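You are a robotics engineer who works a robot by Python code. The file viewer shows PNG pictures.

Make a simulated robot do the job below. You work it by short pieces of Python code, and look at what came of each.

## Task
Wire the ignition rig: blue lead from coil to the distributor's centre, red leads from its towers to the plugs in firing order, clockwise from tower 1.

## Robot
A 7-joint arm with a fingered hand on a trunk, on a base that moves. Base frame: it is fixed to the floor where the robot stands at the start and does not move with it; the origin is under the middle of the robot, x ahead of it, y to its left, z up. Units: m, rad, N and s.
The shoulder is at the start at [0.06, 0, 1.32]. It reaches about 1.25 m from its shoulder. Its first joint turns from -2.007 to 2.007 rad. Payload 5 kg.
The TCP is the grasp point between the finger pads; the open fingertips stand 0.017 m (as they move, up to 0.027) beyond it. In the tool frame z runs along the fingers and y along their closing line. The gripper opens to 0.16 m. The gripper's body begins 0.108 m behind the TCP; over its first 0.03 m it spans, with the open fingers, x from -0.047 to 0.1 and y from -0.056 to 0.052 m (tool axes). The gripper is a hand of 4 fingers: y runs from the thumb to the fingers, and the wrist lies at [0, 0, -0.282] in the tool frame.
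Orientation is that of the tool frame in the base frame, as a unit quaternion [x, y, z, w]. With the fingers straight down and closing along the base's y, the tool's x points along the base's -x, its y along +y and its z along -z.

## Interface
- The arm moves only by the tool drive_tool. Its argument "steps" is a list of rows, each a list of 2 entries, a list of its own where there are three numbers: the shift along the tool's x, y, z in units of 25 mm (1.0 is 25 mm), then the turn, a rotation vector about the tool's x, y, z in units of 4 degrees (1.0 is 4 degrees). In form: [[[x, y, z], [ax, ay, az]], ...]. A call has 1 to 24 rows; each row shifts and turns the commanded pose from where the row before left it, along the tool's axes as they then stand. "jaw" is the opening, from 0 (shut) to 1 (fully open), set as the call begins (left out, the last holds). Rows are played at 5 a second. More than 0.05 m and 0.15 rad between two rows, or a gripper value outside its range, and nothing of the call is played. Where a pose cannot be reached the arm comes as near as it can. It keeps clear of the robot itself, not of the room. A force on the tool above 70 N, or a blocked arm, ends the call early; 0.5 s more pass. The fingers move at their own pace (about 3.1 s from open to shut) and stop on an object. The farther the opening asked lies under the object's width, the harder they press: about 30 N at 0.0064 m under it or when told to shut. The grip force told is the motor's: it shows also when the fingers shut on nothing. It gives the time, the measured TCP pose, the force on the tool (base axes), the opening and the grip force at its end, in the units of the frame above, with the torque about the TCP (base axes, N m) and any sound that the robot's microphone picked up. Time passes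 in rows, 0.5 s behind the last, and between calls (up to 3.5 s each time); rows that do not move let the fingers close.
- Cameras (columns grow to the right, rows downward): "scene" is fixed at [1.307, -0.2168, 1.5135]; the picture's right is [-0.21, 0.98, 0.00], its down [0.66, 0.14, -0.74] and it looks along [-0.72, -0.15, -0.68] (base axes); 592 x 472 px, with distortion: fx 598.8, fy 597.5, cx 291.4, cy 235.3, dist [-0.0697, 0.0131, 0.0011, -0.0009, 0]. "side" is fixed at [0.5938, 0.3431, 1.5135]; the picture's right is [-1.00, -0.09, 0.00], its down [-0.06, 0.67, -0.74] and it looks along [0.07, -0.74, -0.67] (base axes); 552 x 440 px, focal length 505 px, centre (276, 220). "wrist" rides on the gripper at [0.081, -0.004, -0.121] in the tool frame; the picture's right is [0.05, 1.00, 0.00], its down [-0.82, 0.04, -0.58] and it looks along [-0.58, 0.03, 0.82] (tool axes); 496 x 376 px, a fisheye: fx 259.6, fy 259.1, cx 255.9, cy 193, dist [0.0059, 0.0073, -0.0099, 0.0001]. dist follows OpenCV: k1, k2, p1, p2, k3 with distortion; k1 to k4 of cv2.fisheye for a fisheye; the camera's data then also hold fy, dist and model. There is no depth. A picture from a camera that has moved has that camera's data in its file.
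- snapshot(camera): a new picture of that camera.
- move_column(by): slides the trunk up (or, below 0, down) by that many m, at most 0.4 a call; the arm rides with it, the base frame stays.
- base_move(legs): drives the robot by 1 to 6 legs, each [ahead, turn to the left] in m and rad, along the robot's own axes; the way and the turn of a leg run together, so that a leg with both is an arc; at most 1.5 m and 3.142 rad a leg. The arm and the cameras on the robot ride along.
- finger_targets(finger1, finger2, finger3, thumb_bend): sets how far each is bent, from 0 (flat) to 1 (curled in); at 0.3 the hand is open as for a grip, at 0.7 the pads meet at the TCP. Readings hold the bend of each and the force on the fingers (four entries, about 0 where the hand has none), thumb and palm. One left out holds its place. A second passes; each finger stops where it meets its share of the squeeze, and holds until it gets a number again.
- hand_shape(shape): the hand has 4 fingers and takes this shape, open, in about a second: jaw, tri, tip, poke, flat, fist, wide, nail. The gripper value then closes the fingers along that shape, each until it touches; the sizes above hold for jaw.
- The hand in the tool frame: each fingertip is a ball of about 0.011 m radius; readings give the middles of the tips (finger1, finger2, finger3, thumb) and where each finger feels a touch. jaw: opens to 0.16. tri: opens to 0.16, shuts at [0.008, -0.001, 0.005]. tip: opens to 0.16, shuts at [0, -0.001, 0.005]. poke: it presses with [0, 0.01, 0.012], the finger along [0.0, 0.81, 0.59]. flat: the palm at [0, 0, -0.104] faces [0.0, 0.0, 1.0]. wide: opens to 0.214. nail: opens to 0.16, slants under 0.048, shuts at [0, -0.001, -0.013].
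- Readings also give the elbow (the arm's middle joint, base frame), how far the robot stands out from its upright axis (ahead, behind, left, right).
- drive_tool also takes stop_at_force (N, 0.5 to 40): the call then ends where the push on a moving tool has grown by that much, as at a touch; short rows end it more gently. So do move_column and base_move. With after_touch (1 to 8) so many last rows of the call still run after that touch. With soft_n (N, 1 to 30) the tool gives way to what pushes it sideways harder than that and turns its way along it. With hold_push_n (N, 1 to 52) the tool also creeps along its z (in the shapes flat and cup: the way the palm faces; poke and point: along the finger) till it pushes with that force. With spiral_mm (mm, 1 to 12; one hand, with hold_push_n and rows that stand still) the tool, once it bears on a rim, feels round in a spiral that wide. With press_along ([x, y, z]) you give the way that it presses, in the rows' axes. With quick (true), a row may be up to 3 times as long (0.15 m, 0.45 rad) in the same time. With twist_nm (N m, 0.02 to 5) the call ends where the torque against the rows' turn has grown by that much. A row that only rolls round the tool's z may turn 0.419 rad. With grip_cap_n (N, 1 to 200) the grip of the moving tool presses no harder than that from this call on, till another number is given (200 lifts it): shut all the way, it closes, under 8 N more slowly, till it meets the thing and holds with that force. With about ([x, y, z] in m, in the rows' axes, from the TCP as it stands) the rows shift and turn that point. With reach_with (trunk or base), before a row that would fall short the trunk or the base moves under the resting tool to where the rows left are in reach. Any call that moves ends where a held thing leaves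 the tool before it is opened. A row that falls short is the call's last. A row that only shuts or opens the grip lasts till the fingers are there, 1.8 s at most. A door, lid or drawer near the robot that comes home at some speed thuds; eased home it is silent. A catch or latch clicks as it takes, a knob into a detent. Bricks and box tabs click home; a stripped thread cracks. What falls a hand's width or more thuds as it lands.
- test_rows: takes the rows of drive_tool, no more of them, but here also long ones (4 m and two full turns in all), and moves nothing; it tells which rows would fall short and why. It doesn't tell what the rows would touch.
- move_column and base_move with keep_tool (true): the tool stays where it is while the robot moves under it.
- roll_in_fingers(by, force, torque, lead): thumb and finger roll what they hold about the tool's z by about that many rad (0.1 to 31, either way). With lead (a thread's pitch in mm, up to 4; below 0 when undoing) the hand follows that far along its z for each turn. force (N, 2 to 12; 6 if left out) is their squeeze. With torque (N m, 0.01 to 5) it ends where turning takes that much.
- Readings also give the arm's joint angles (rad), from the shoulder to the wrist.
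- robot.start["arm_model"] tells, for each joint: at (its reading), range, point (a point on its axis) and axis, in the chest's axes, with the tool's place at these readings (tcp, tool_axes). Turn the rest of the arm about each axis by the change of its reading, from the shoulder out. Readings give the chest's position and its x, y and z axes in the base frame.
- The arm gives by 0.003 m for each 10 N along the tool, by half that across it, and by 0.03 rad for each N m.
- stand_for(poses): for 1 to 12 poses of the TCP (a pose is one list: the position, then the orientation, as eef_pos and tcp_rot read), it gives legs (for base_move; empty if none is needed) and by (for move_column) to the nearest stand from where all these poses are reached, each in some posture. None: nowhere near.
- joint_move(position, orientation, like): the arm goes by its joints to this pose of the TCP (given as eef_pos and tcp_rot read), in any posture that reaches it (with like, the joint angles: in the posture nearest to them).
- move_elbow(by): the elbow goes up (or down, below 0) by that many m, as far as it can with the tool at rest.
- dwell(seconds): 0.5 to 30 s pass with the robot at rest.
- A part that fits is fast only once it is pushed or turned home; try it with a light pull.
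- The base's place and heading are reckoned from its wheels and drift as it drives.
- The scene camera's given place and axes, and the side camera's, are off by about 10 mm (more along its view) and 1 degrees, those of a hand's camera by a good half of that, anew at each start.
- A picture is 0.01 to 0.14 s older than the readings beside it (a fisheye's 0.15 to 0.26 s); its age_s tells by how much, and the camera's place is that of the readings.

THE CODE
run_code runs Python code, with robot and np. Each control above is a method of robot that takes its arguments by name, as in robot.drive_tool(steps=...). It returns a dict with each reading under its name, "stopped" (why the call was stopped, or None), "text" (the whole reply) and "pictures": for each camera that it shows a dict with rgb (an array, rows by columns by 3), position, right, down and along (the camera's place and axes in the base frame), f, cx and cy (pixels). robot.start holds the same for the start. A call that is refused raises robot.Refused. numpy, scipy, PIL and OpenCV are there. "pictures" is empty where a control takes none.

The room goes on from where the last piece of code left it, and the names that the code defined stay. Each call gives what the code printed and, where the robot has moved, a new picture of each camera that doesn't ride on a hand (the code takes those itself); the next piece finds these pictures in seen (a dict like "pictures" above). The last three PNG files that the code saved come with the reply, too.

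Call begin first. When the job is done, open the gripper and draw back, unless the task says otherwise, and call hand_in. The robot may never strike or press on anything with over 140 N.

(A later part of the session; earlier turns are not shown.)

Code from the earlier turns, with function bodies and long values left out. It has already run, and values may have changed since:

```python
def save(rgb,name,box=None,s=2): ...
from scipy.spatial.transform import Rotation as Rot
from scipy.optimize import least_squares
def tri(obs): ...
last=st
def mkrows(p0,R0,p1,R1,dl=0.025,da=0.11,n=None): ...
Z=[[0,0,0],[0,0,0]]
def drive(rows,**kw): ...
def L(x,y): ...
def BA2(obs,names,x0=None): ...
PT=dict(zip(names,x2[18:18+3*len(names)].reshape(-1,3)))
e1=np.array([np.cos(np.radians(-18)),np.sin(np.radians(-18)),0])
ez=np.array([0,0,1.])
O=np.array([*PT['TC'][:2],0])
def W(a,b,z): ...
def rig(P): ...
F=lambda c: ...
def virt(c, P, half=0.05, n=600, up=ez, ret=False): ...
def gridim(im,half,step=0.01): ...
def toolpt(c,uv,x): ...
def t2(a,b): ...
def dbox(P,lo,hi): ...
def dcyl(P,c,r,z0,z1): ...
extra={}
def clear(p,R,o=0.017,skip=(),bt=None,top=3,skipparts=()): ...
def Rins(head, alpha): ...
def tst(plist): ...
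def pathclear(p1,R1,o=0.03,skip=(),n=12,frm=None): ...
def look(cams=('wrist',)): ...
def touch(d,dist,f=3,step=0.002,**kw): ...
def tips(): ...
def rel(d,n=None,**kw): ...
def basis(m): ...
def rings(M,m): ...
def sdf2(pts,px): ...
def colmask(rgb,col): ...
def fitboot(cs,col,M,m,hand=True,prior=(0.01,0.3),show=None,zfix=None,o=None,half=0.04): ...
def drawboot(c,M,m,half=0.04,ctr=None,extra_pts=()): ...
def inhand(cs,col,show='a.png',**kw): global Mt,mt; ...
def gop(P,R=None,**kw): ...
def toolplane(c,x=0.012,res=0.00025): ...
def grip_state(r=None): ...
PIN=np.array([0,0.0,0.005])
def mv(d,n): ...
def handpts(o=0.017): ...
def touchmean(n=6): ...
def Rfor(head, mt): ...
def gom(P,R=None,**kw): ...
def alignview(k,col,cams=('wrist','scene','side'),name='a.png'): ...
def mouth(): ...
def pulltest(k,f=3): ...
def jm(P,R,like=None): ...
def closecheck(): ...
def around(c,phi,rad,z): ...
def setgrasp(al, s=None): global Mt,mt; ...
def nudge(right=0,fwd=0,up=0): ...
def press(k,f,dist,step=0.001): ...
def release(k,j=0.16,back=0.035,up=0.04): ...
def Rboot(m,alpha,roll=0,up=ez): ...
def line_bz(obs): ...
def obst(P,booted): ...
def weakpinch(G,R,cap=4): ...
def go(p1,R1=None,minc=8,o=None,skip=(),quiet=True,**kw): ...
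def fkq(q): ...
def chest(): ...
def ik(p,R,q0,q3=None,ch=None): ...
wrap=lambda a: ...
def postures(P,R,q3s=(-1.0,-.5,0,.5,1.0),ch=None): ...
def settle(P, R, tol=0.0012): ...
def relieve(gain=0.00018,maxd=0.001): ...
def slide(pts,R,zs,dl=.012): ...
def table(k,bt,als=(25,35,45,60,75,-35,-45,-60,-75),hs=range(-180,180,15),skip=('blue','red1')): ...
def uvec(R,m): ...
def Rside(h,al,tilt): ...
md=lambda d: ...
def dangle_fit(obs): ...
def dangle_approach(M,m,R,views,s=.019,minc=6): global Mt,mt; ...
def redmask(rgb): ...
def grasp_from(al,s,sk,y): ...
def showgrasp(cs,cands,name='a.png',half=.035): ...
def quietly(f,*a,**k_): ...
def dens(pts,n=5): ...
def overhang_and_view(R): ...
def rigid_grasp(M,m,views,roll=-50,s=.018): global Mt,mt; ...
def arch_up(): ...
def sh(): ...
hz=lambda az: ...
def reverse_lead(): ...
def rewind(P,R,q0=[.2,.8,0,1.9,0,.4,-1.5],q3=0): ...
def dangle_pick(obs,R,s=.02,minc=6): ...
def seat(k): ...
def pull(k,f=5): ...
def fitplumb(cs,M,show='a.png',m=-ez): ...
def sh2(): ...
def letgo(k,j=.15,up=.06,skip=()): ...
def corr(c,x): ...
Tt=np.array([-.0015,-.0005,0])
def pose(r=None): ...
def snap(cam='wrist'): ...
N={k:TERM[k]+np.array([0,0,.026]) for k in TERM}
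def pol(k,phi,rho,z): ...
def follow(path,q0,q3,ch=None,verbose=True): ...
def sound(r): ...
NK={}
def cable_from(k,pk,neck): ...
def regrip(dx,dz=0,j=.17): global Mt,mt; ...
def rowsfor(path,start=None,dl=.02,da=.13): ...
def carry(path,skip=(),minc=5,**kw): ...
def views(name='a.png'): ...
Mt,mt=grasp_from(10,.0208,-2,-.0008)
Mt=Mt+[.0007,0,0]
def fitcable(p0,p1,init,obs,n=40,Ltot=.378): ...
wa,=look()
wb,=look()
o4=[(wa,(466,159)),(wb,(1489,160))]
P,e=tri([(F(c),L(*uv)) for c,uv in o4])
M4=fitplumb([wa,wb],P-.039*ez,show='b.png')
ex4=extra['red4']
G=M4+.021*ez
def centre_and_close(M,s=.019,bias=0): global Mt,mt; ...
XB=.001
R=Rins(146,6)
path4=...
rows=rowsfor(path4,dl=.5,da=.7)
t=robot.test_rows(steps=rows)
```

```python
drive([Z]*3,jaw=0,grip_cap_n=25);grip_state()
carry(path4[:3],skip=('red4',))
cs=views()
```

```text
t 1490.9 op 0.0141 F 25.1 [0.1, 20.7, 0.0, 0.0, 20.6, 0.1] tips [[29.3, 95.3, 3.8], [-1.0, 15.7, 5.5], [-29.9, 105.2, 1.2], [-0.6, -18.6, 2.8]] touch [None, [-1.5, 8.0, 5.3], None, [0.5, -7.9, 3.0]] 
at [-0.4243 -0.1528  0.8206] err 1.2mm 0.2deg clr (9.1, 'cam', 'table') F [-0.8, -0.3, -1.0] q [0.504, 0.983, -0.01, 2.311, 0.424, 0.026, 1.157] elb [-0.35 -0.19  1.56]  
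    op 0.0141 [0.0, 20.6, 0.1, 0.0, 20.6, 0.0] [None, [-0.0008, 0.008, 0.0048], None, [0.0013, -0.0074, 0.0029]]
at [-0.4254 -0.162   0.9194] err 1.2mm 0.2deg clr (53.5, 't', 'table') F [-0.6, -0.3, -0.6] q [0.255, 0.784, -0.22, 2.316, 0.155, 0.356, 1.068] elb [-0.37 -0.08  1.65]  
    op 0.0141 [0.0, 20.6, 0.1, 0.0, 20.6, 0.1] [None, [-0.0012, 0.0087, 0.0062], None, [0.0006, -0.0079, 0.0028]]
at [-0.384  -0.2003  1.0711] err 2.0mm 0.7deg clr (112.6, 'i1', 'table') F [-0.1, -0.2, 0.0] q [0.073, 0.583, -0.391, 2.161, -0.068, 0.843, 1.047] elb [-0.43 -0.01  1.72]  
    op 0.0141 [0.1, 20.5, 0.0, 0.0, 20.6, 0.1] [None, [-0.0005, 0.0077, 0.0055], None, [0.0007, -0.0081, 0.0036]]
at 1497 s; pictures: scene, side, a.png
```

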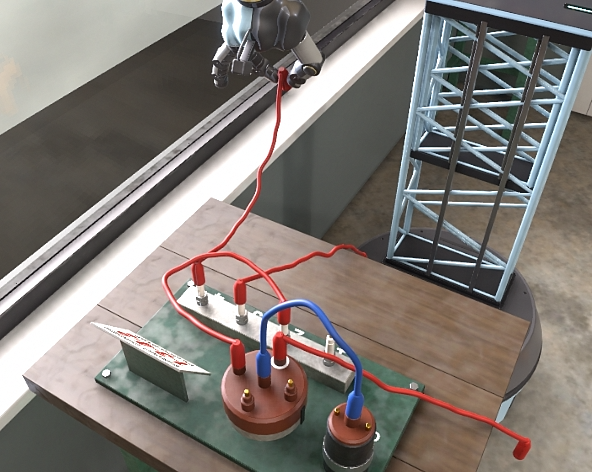

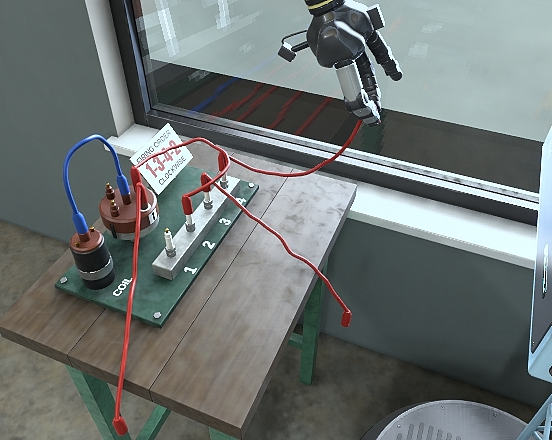

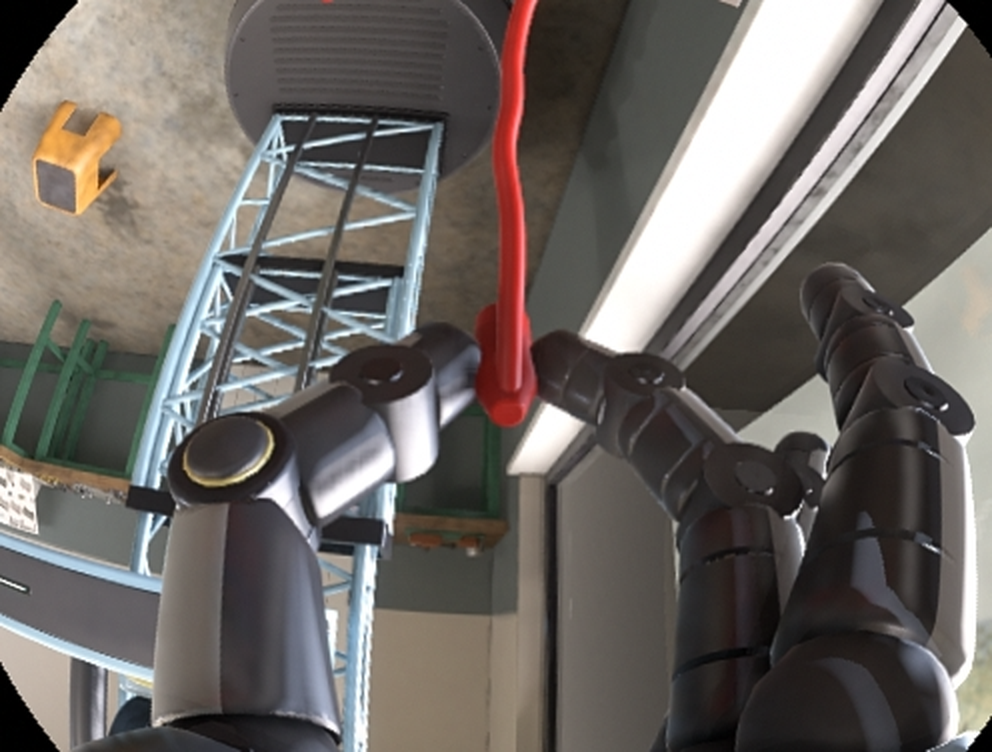

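```python
carry([(pol('P4',218,.245,1.13),225,33),(pol('P4',262,.22,1.15),285,34),(pol('P4',308,.225,1.14),340,35)],skip=('red4',))
cs=views()
```

```text
at [-0.2986 -0.3253  1.1294] err 0.7mm 0.3deg clr (115.8, 'i3', 'wall') F [-0.6, -0.5, -1.5] q [0.105, 0.592, -0.384, 1.969, -0.44, 0.866, 0.658] elb [-0.43 -0.02  1.71]  
    op 0.0141 [0.0, 20.6, 0.1, 0.1, 20.6, 0.1] [None, [-0.0013, 0.0076, 0.0056], None, [0.0011, -0.0082, 0.0026]]
at [-0.1363 -0.3929  1.1491] err 1.3mm 0.2deg clr (115.8, 'i3', 'wall') F [-0.4, -0.3, 0.5] q [0.22, 0.574, -0.279, 1.911, -0.831, 0.405, 0.042] elb [-0.44 -0.05  1.72]  
    op 0.0141 [0.0, 20.6, 0.0, 0.1, 20.6, 0.0] [None, [-0.0011, 0.0077, 0.0048], None, [0.0007, -0.0079, 0.0031]]
at [ 0.0332 -0.351   1.1407] err 0.9mm 0.1deg clr (137.9, 'nail', 'wall') F [-0.3, 0.6, 0.1] q [0.806, 0.733, 0.461, 1.7, -0.927, 0.236, -0.92] elb [-0.47 -0.22  1.66]  
    op 0.0141 [0.0, 20.6, 0.0, 0.0, 20.6, 0.1] [None, [-0.001, 0.0075, 0.0048], None, [0.0008, -0.0086, 0.0029]]
at 1505 s; pictures: scene, side, a.png
```

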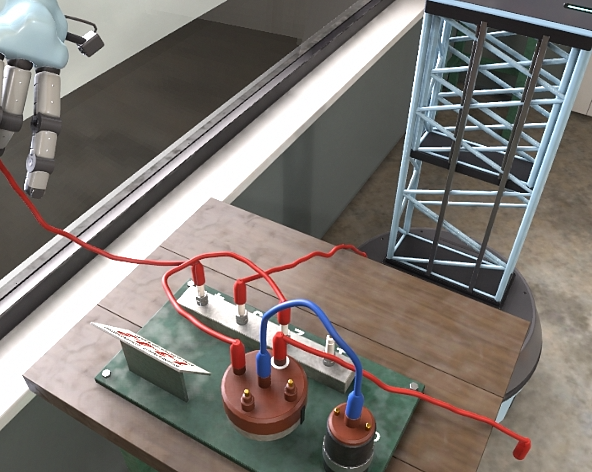

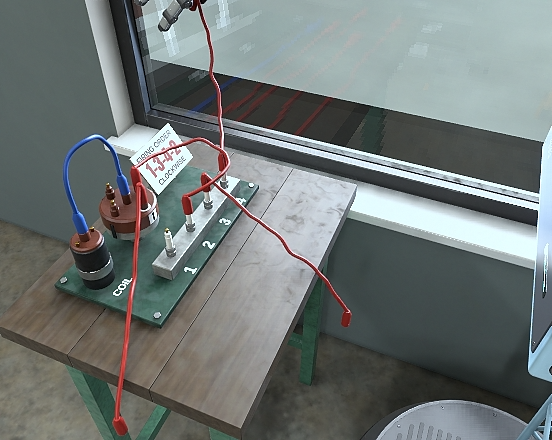

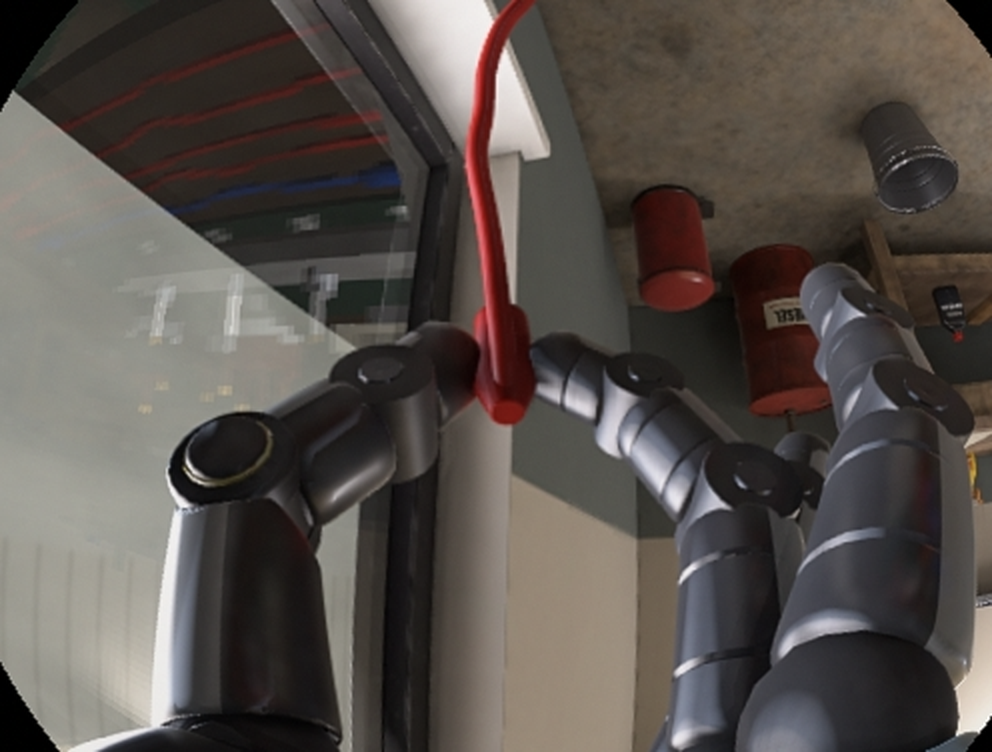

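```python
def fkpin(q):
    cp,cR=chest();pp,RR,J=fkq(np.array(q));R=cR@RR;return cp+cR@pp+R@PIN,R
def jdev(q0,q1):
    P0,R0=fkpin(q0);out=[]
    for t in np.linspace(0,1,11):
        P,R=fkpin(np.array(q0)*(1-t)+np.array(q1)*t);out.append((np.linalg.norm(P-P0)*1000,np.degrees(Rot.from_matrix(R@R0.T).magnitude()),np.linalg.norm(rig(P)-N['P4'])*1000))
    return np.array(out)
q0=np.array(last['joint angles']);p,R=pose();Pn=p+R@PIN
for q3 in(.46,.2,0,-.2,-.4,-.6):
    s=ik(p,R,[.4,.7,q3,1.7,-2.2,-.3,.5],q3)
    if s is None: print(q3,None);continue
    d=jdev(q0,s[0]);print(q3,s[0].round(2),s[1].round(2),d.max(0).round(0))
```

```text
0.46 [ 0.81  0.73  0.46  1.7  -4.06 -0.23  2.21] [-0.47 -0.22  1.67] [ 66.  13. 358.]
0.2 [ 0.63  0.69  0.2   1.7  -3.35 -0.16  1.6 ] [-0.45 -0.17  1.68] [ 50.  10. 356.]
0 [ 0.48  0.68  0.    1.7  -2.66 -0.17  0.99] [-0.43 -0.13  1.68] [ 37.   8. 345.]
-0.2 [ 0.34  0.69 -0.2   1.7  -2.21 -0.24  0.61] [-0.41 -0.1   1.68] [ 29.   7. 335.]
-0.4 [ 0.19  0.72 -0.4   1.7  -1.96 -0.33  0.43] [-0.39 -0.06  1.67] [ 29.   7. 325.]
-0.6 [ 0.06  0.77 -0.6   1.7  -1.78 -0.43  0.34] [-0.37 -0.02  1.65] [ 40.   6. 313.]
at 1505 s; pictures: none, as the robot has not moved
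```

```python
s=ik(p,R,[.4,.7,-.4,1.7,-2.2,-.3,.5],-.4)
jm(Pn-Tt,R,like=s[0].tolist());grip_state()
rest=[(pol('P4',345,.24,1.11),385,27),(pol('P4',372,.24,1.07),435,18),(pol('P4',395,.245,1.03),490,12),(W(.055,-.01,1.01),535,10),(PT['Tb']+.008*ez,547,7)]
t=robot.test_rows(steps=rowsfor(rest,dl=.5,da=.7));print(t['text'].split('fingertips')[0])
cs=views()
```

```text
Traceback (most recent call last):
  File "code192", line 2, in <module>
    jm(Pn-Tt,R,like=s[0].tolist());grip_state()
    ~~^^^^^^^^^^^^^^^^^^^^^^^^^^^^
  File "code47", line 7, in jm
    r=upd(robot.joint_move(position=(P-R@PIN).tolist(),orientation=Rot.from_matrix(R).as_quat().tolist(),**kw));p,R2=pose()
          ~~~~~~~~~~~~~~~~^^^^^^^^^^^^^^^^^^^^^^^^^^^^^^^^^^^^^^^^^^^^^^^^^^^^^^^^^^^^^^^^^^^^^^^^^^^^^^^^^^^^
Refused: it found no way there; nothing moved
at 1505 s; pictures: scene, side
```

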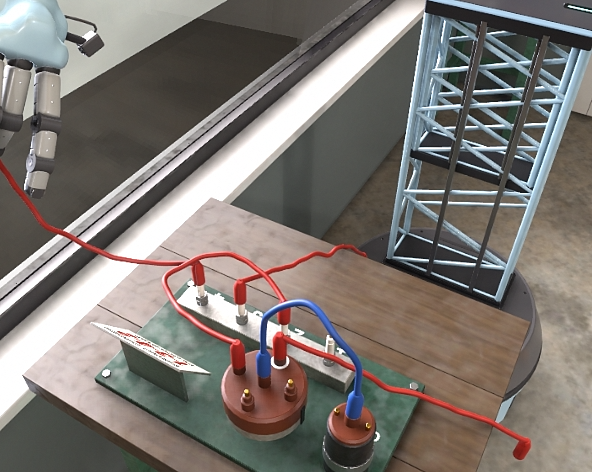

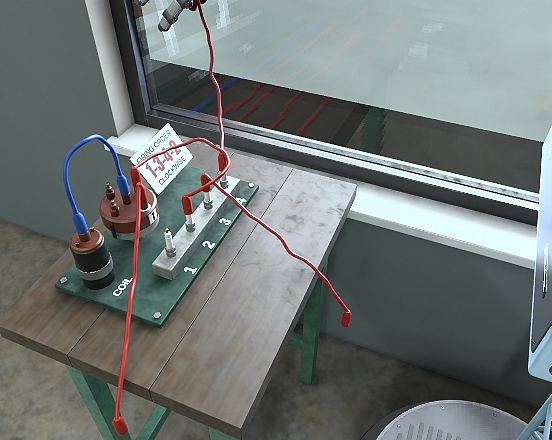

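```python
def solve_pin(P,q):
    q=np.array(q,float)
    def f(x):
        qq=q.copy();qq[[0,1,3]]=x;return fkpin(qq)[0]-P
    q[[0,1,3]]=least_squares(f,q[[0,1,3]]).x;return q
q0=np.array(last['joint angles']);P0,R0f=fkpin(q0);p,R=pose();psi=q0[4]+q0[6]
dP=(p+R@PIN)-P0;dR=R@R0f.T
seq=[(.46,-.93,0.0),(.4,-.95,-.3),(.25,-1.3,-.42),(.05,-1.7,-.48),(-.15,-2.1,-.52)]
flip=[]
for q3,q5,q6 in seq:
    q=solve_pin(P0,[q0[0],q0[1],q3,q0[3],q5,q6,psi-q5]);P,Rr=fkpin(q);flip.append((P+dP,dR@Rr))
    print(q.round(2),'z',rig(O+Rr[:,2]).round(2),'x',rig(O+Rr[:,0]).round(2),clear(P-Rr@PIN,Rr,skip=('red4',))[0])
def rowsR(lst,dl=.5,da=.7):
    p0,R0=pose();rows=[]
    for P,Rr in lst:
        pp=P-Rr@PIN;rows+=mkrows(p0,R0,pp,Rr,dl,da);p0,R0=pp,Rr
    return rows
rest=[(pol('P4',345,.24,1.11),385,27),(pol('P4',372,.24,1.07),435,18),(pol('P4',395,.245,1.03),490,12),(W(.055,-.01,1.01),535,10),(PT['Tb']+.008*ez,547,7)]
rows=rowsR(flip+[(P,Rins(h,al)) for P,h,al in rest]);print(len(rows))
t=robot.test_rows(steps=rows);print(t['text'].split('fingertips')[0])
```

```text
[ 0.87  0.74  0.46  1.77 -0.93  0.   -0.92] z [ 0.67 -0.12 -0.74] x [-0.68  0.3  -0.67] (136.2, 't', 'wall')
[ 0.89  0.76  0.4   1.83 -0.95 -0.3  -0.9 ] z [ 0.8  -0.04 -0.6 ] x [-0.56  0.33 -0.76] (131.9, 't', 'wall')
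[ 0.81  0.75  0.25  1.79 -1.3  -0.42 -0.55] z [ 0.8   0.05 -0.6 ] x [-0.59  0.29 -0.75] (118.0, 'wrist', 'wall')
[ 0.65  0.73  0.05  1.71 -1.7  -0.48 -0.15] z [ 0.71  0.09 -0.7 ] x [-0.7   0.21 -0.69] (105.6, 'wrist', 'wall')
[ 0.46  0.73 -0.15  1.61 -2.1  -0.52  0.25] z [ 0.57  0.05 -0.82] x [-0.82  0.11 -0.56] (117.4, 'wrist', 'wall')
13
every row is in reach
at 1505 s; pictures: scene, side
```

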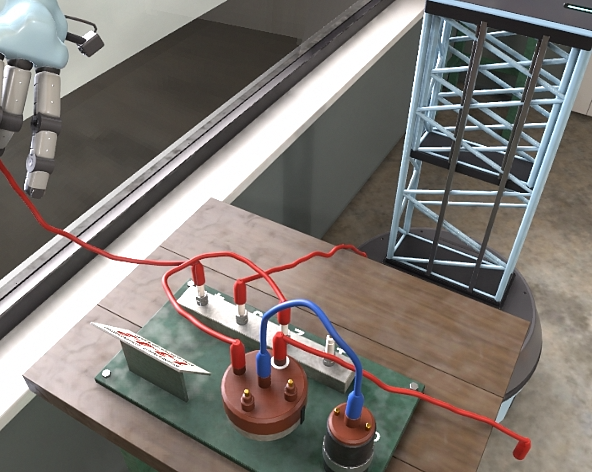

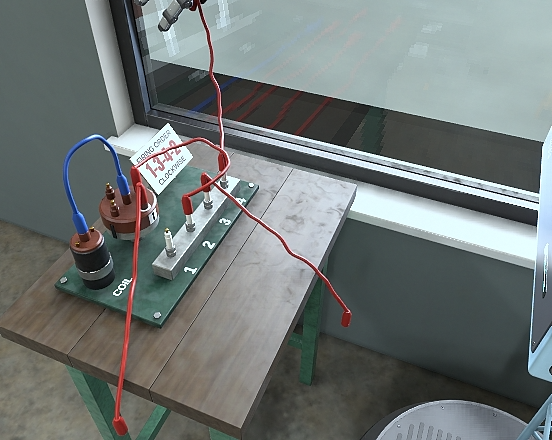

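```python
for P,Rr in flip:
    gop(P,Rr,skip=('red4',),da=.08)
    if rig(np.array(last['elbow']))[1]<-.38: print('elbow!');break
grip_state()
t=robot.test_rows(steps=rowsfor(rest,dl=.5,da=.7));print(t['text'].split('fingertips')[0])
cs=views()
```

```text
at [ 0.035  -0.3501  1.1402] err 1.9mm 0.2deg clr (134.8, 't', 'wall') F [0.1, -0.6, -0.2] q [0.869, 0.738, 0.456, 1.768, -0.942, -0.003, -0.901] elb [-0.49 -0.24  1.67]  
at [ 0.0315 -0.3508  1.1411] err 1.9mm 0.3deg clr (130.5, 't', 'wall') F [0.9, -0.3, -0.3] q [0.901, 0.756, 0.403, 1.827, -0.967, -0.302, -0.885] elb [-0.49 -0.25  1.66]  
at [ 0.034  -0.3502  1.1417] err 1.2mm 0.5deg clr (116.3, 'wrist', 'wall') F [-0.4, -0.7, -0.8] q [1.03, 0.815, 0.555, 1.792, -1.241, -0.253, -0.747] elb [-0.52 -0.29  1.64]  
at [ 0.0331 -0.3501  1.1389] err 1.9mm 0.2deg clr (103.8, 'wrist', 'wall') F [-0.1, -0.2, -1.2] q [0.916, 0.777, 0.422, 1.703, -2.014, -0.288, 0.017] elb [-0.49 -0.26  1.65]  
at [ 0.034  -0.3514  1.1429] err 2.4mm 0.1deg clr (104.0, 'wrist', 'wall') F [-1.1, -0.9, -0.3] q [0.602, 0.724, 0.047, 1.613, -2.299, -0.442, 0.38] elb [-0.44 -0.18  1.67]  
  t 1511.1 op 0.0141 F 25.3 [0.0, 20.5, 0.0, 0.0, 20.6, 0.1] tips [[29.3, 95.4, 4.1], [-0.2, 15.2, 4.9], [-30.0, 106.2, 0.8], [-0.6, -18.6, 2.8]] touch [None, [-1.0, 7.8, 4.8], None, [0.8, -8.8, 2.9]] 
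every row is in reach
at 1512 s; pictures: scene, side, a.png
```

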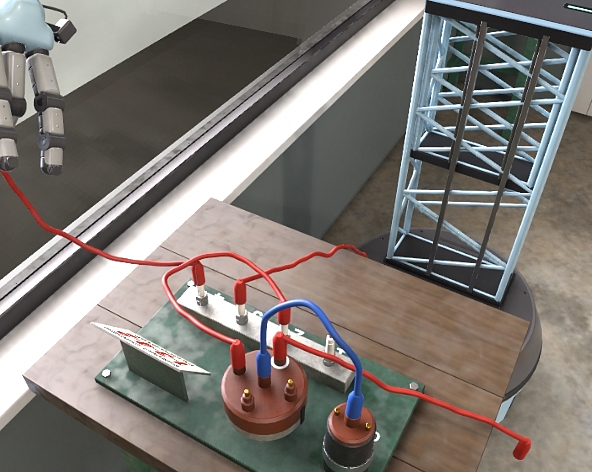

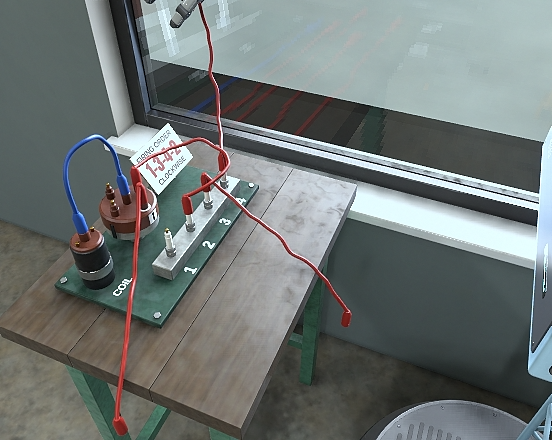

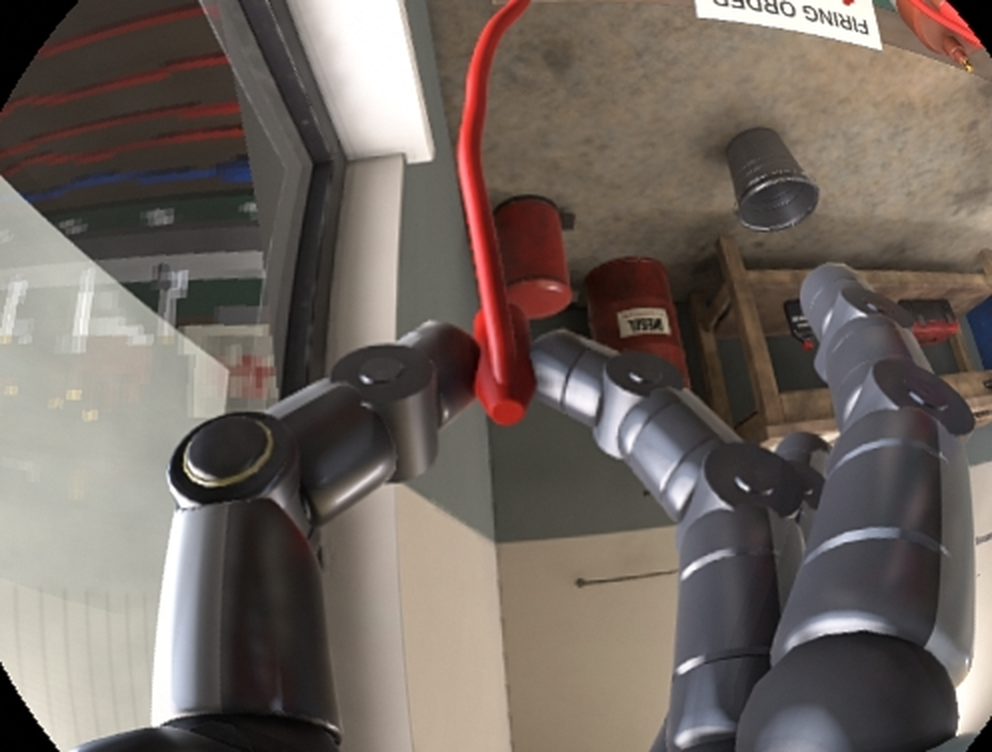

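```python
carry([(pol('P4',345,.245,1.11),380,27),(pol('P4',370,.245,1.07),425,20)],skip=('red4',))
cs=views();save(cs[1]['rgb'],'b.png')
```

```text
at [ 0.1303 -0.2392  1.109 ] err 2.1mm 0.2deg clr (117.0, 'wrist', 'wall') F [0.2, -0.4, 0.6] q [0.337, 0.887, -0.096, 1.323, -2.496, -0.675, 0.375] elb [-0.35 -0.12  1.6 ]  
    op 0.0141 [0.1, 20.5, 0.0, 0.0, 20.5, 0.0] [None, [-0.0013, 0.0076, 0.0052], None, [0.0008, -0.008, 0.0027]]
at [ 0.1352 -0.1306  1.07  ] err 1.2mm 0.3deg clr (74.0, 'i3', 'blue') F [0.1, -1.2, 0.5] q [0.166, 1.047, -0.246, 1.07, -2.499, -1.08, -0.173] elb [-0.29 -0.06  1.53]  
    op 0.0141 [0.1, 20.6, 0.0, 0.1, 20.5, 0.1] [None, [-0.0014, 0.0087, 0.0051], None, [0.0021, -0.0081, 0.0027]]
at 1516 s; pictures: scene, side, a.png, b.png
```

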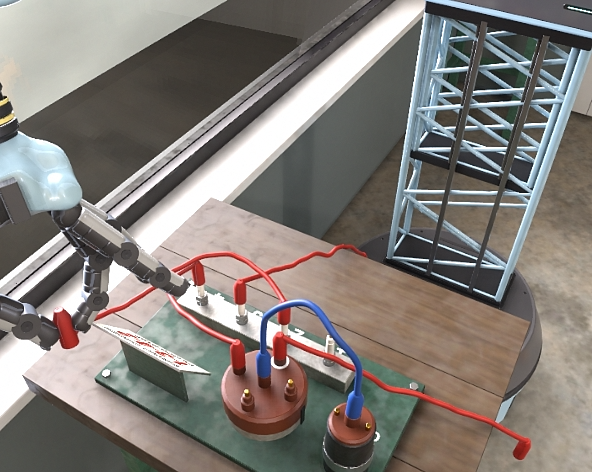

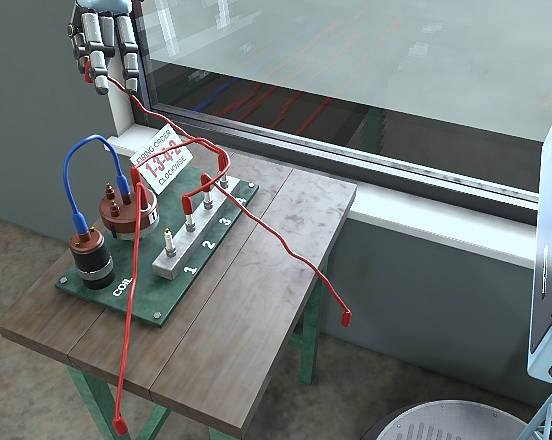

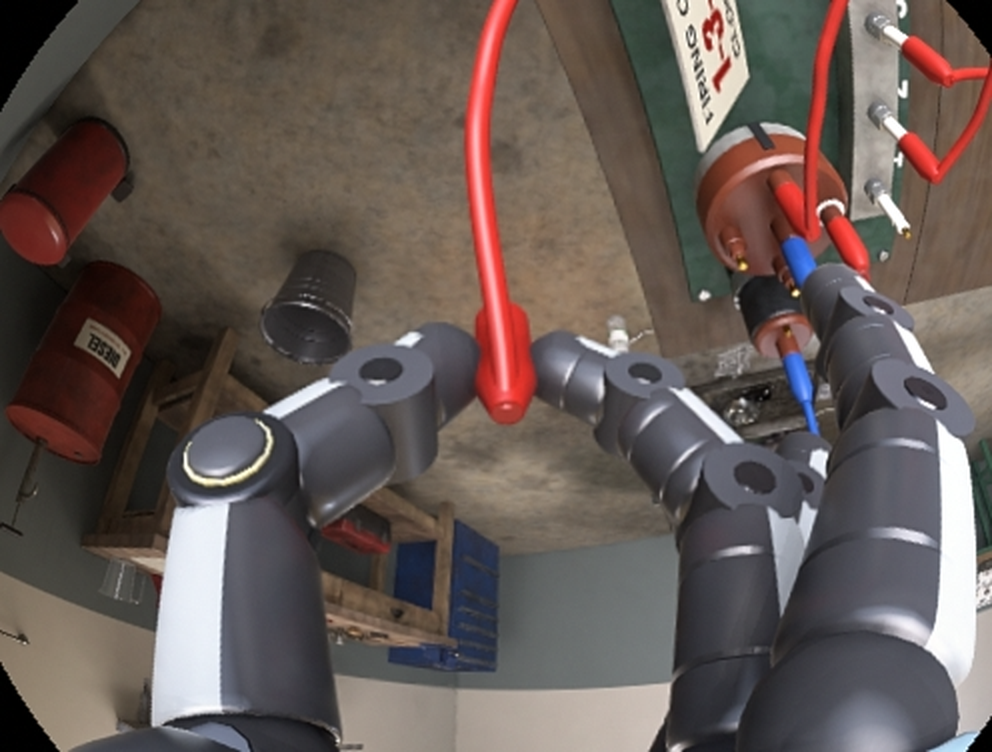

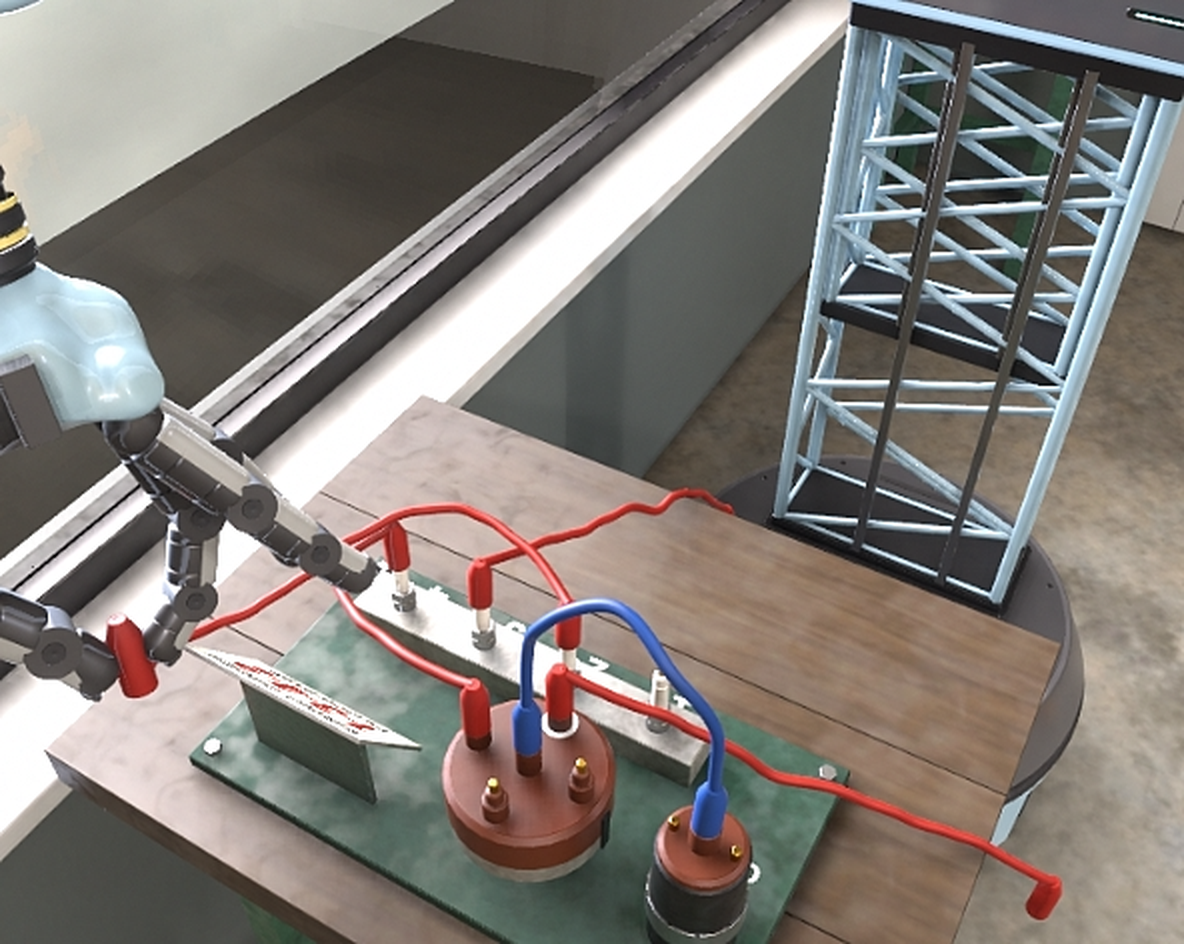

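```python
carry([(pol('P4',392,.25,1.035),478,12)],skip=('red4',))
cs=views();save(cs[1]['rgb'],'b.png')
```

```text
at [ 0.1063 -0.0436  1.0345] err 2.0mm 0.2deg clr (47.2, 'i3', 'blue') F [0.5, 0.2, 0.6] q [-0.079, 1.143, -0.478, 1.012, -2.505, -1.251, -0.922] elb [-0.27  0.04  1.49]  
    op 0.0141 [0.0, 20.5, 0.0, 0.1, 20.7, 0.0] [None, [-0.0016, 0.0079, 0.0059], None, [0.0006, -0.0081, 0.0031]]
at 1520 s; pictures: scene, side, a.png, b.png
```

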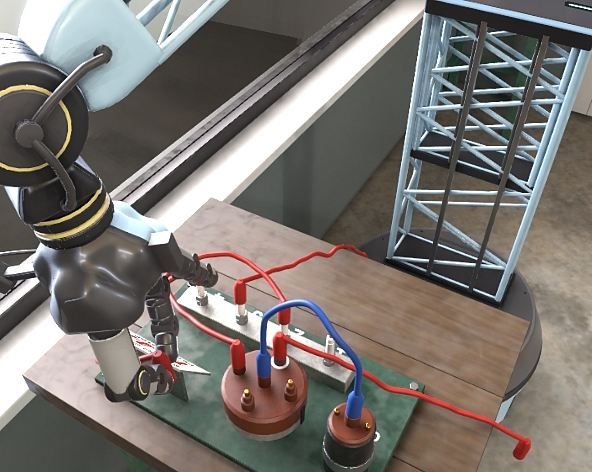

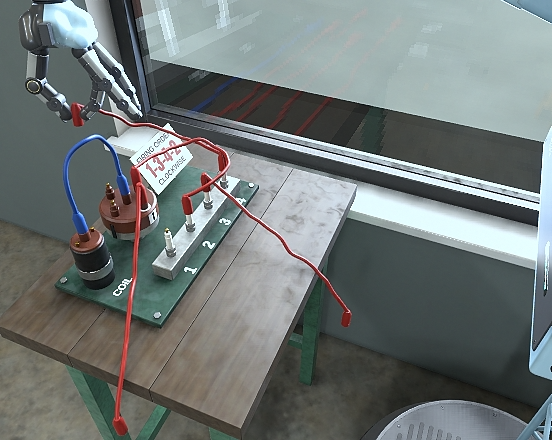

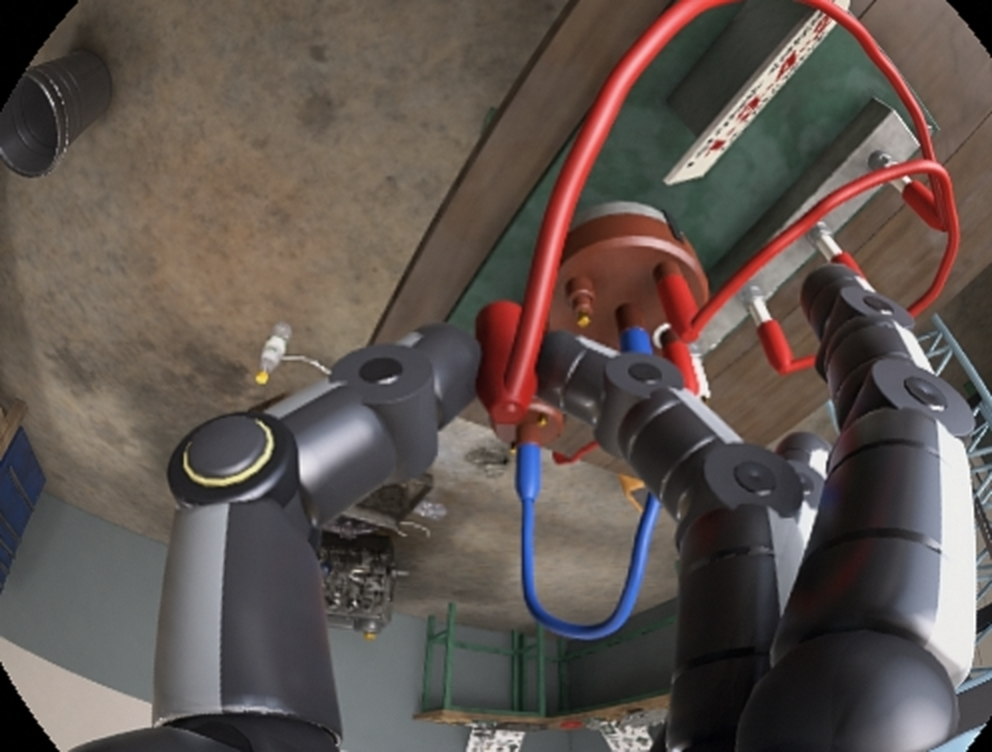

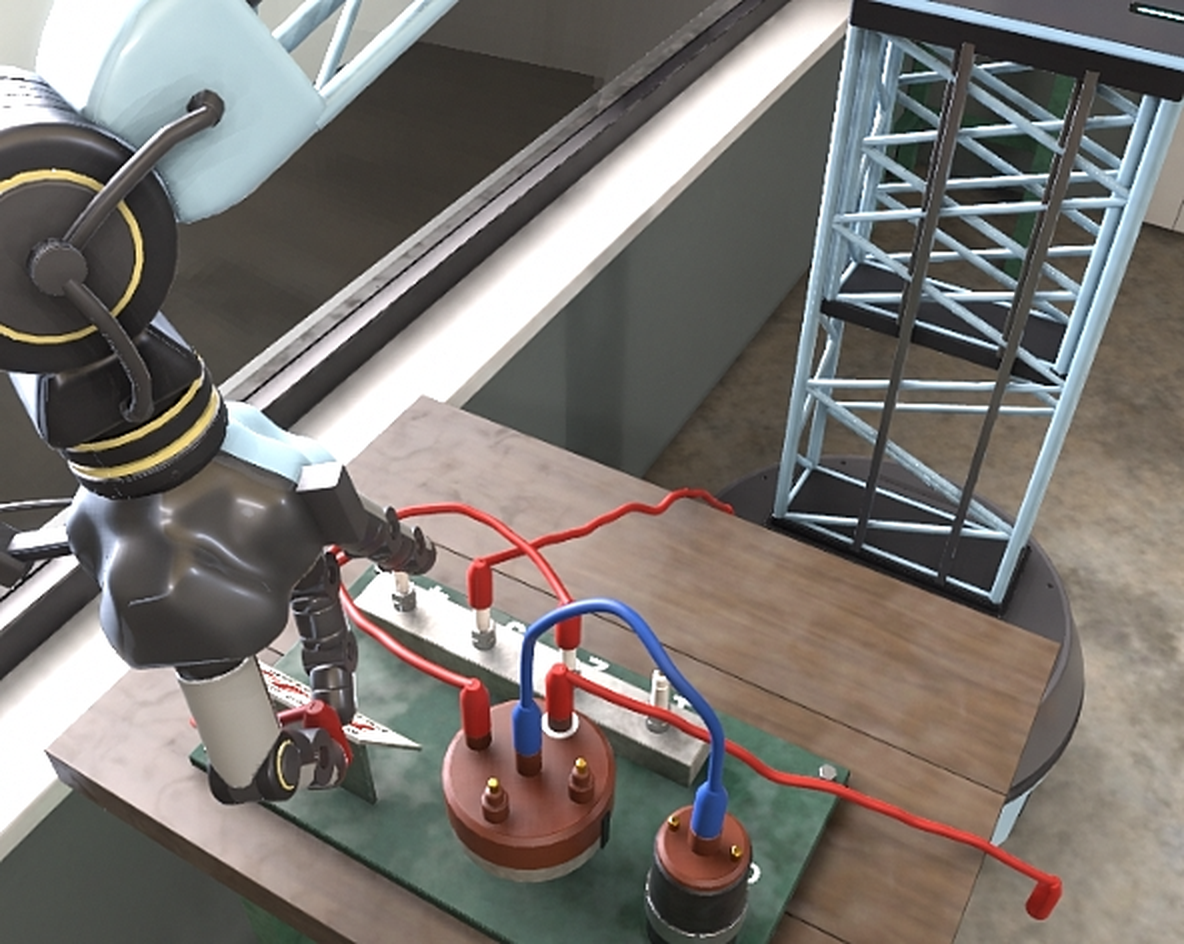

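```python
showgrasp(cs,[(1,.0195,-2,-.001),(6,.0195,-2,-.001),(11,.0195,-2,-.001)])
```

```text
at 1520 s; pictures: a.png
```

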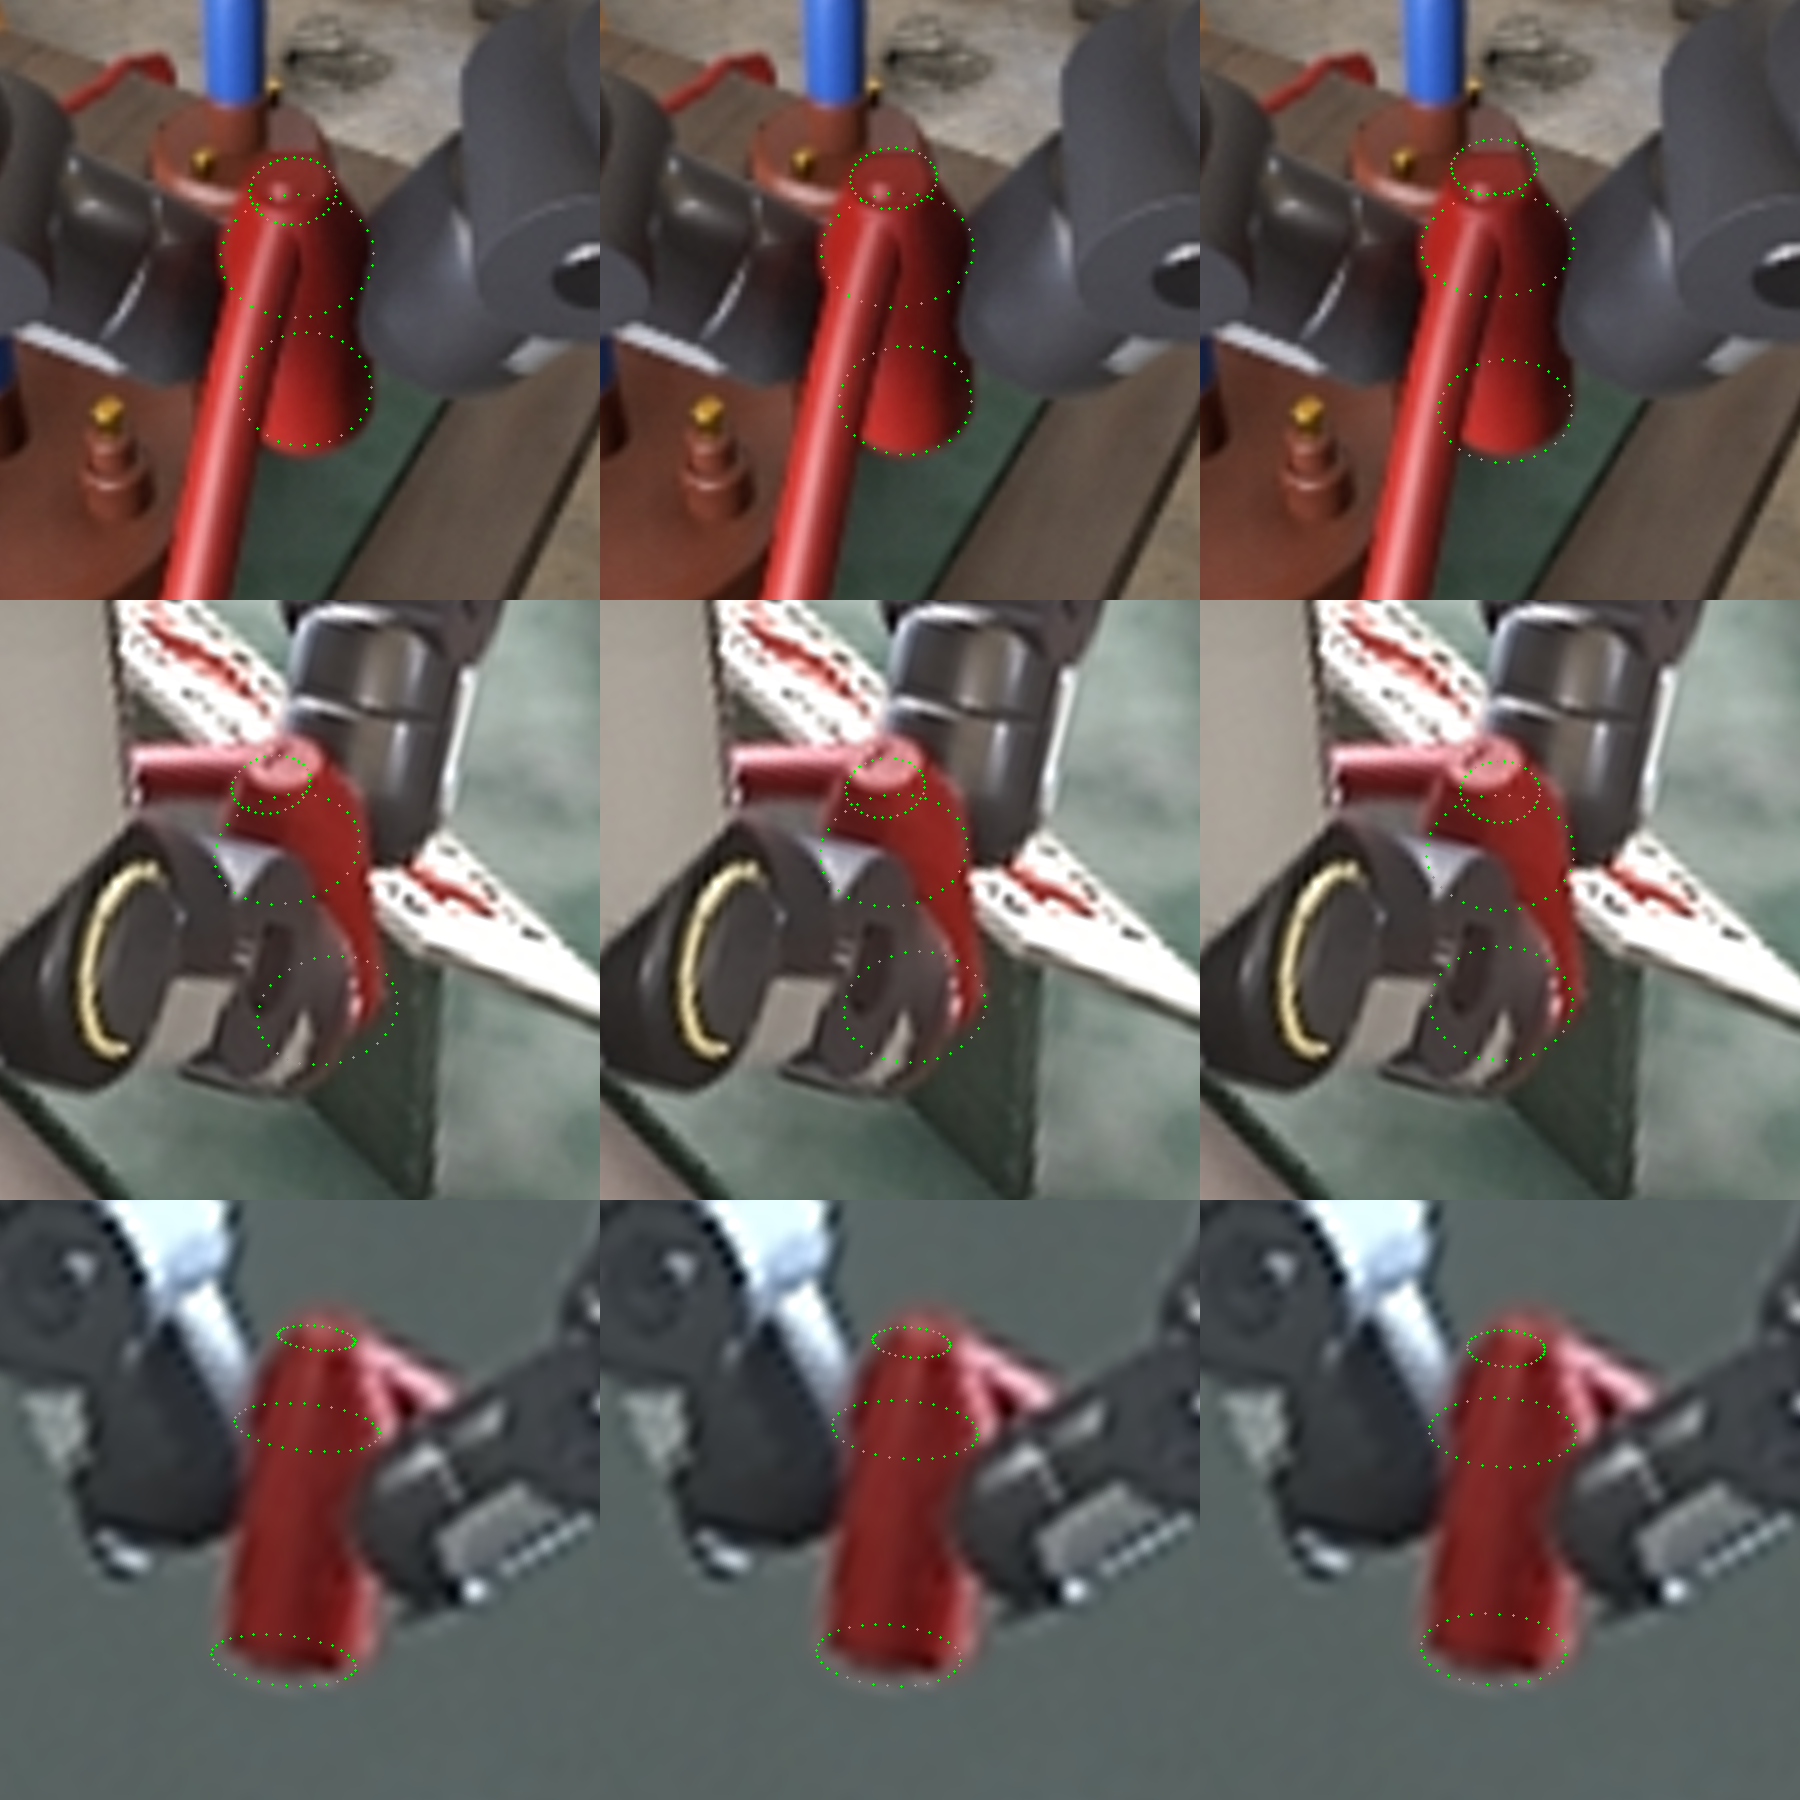

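```python
Mt,mt=grasp_from(5.5,.0195,-2,-.001)
Ri=Rfor(184,mt)
print(clear(PT['Tb']-.014*ez-Ri@Mt,Ri,.015,skip=('Tb','red4'),top=6))
carry([(W(.065,-.012,1.005),520,9)],skip=('red4',))
gom(PT['Tb']+.03*ez+.01*e1,Ri,skip=('red4','blue'),dl=.01,stop_at_force=5)
cs=views();save(cs[1]['rgb'],'b.png')
```

```text
[(-10.3, 'palm', 'blue'), (5.9, 'i3', 'red2'), (13.6, 'i1', 'sign'), (17.7, 'nail', 'dist'), (18.1, 'ttip', 'TC'), (19.9, 'f', 'Tc')]
at [ 0.0646 -0.0103  1.0046] err 1.9mm 0.5deg clr (48.4, 'i3', 'red2') F [0.8, -0.3, -0.3] q [-0.246, 1.133, -0.599, 1.176, -2.513, -1.166, -1.634] elb [-0.28  0.12  1.5 ]  
    op 0.0141 [0.1, 20.7, 0.0, 0.0, 20.7, 0.0] [None, [-0.0011, 0.0083, 0.0059], None, [0.0011, -0.0077, 0.0026]]
at [ 0.0474 -0.0029  0.9788] err 2.4mm 0.6deg clr (31.8, 'ttip', 'TC') F [-1.2, 0.4, 0.0] q [-0.33, 1.115, -0.627, 1.312, -2.512, -1.009, -2.039] elb [-0.29  0.15  1.51]  
   mouth [ 0.0474 -0.0017  0.9596]
at 1524 s; pictures: scene, side, a.png, b.png
```

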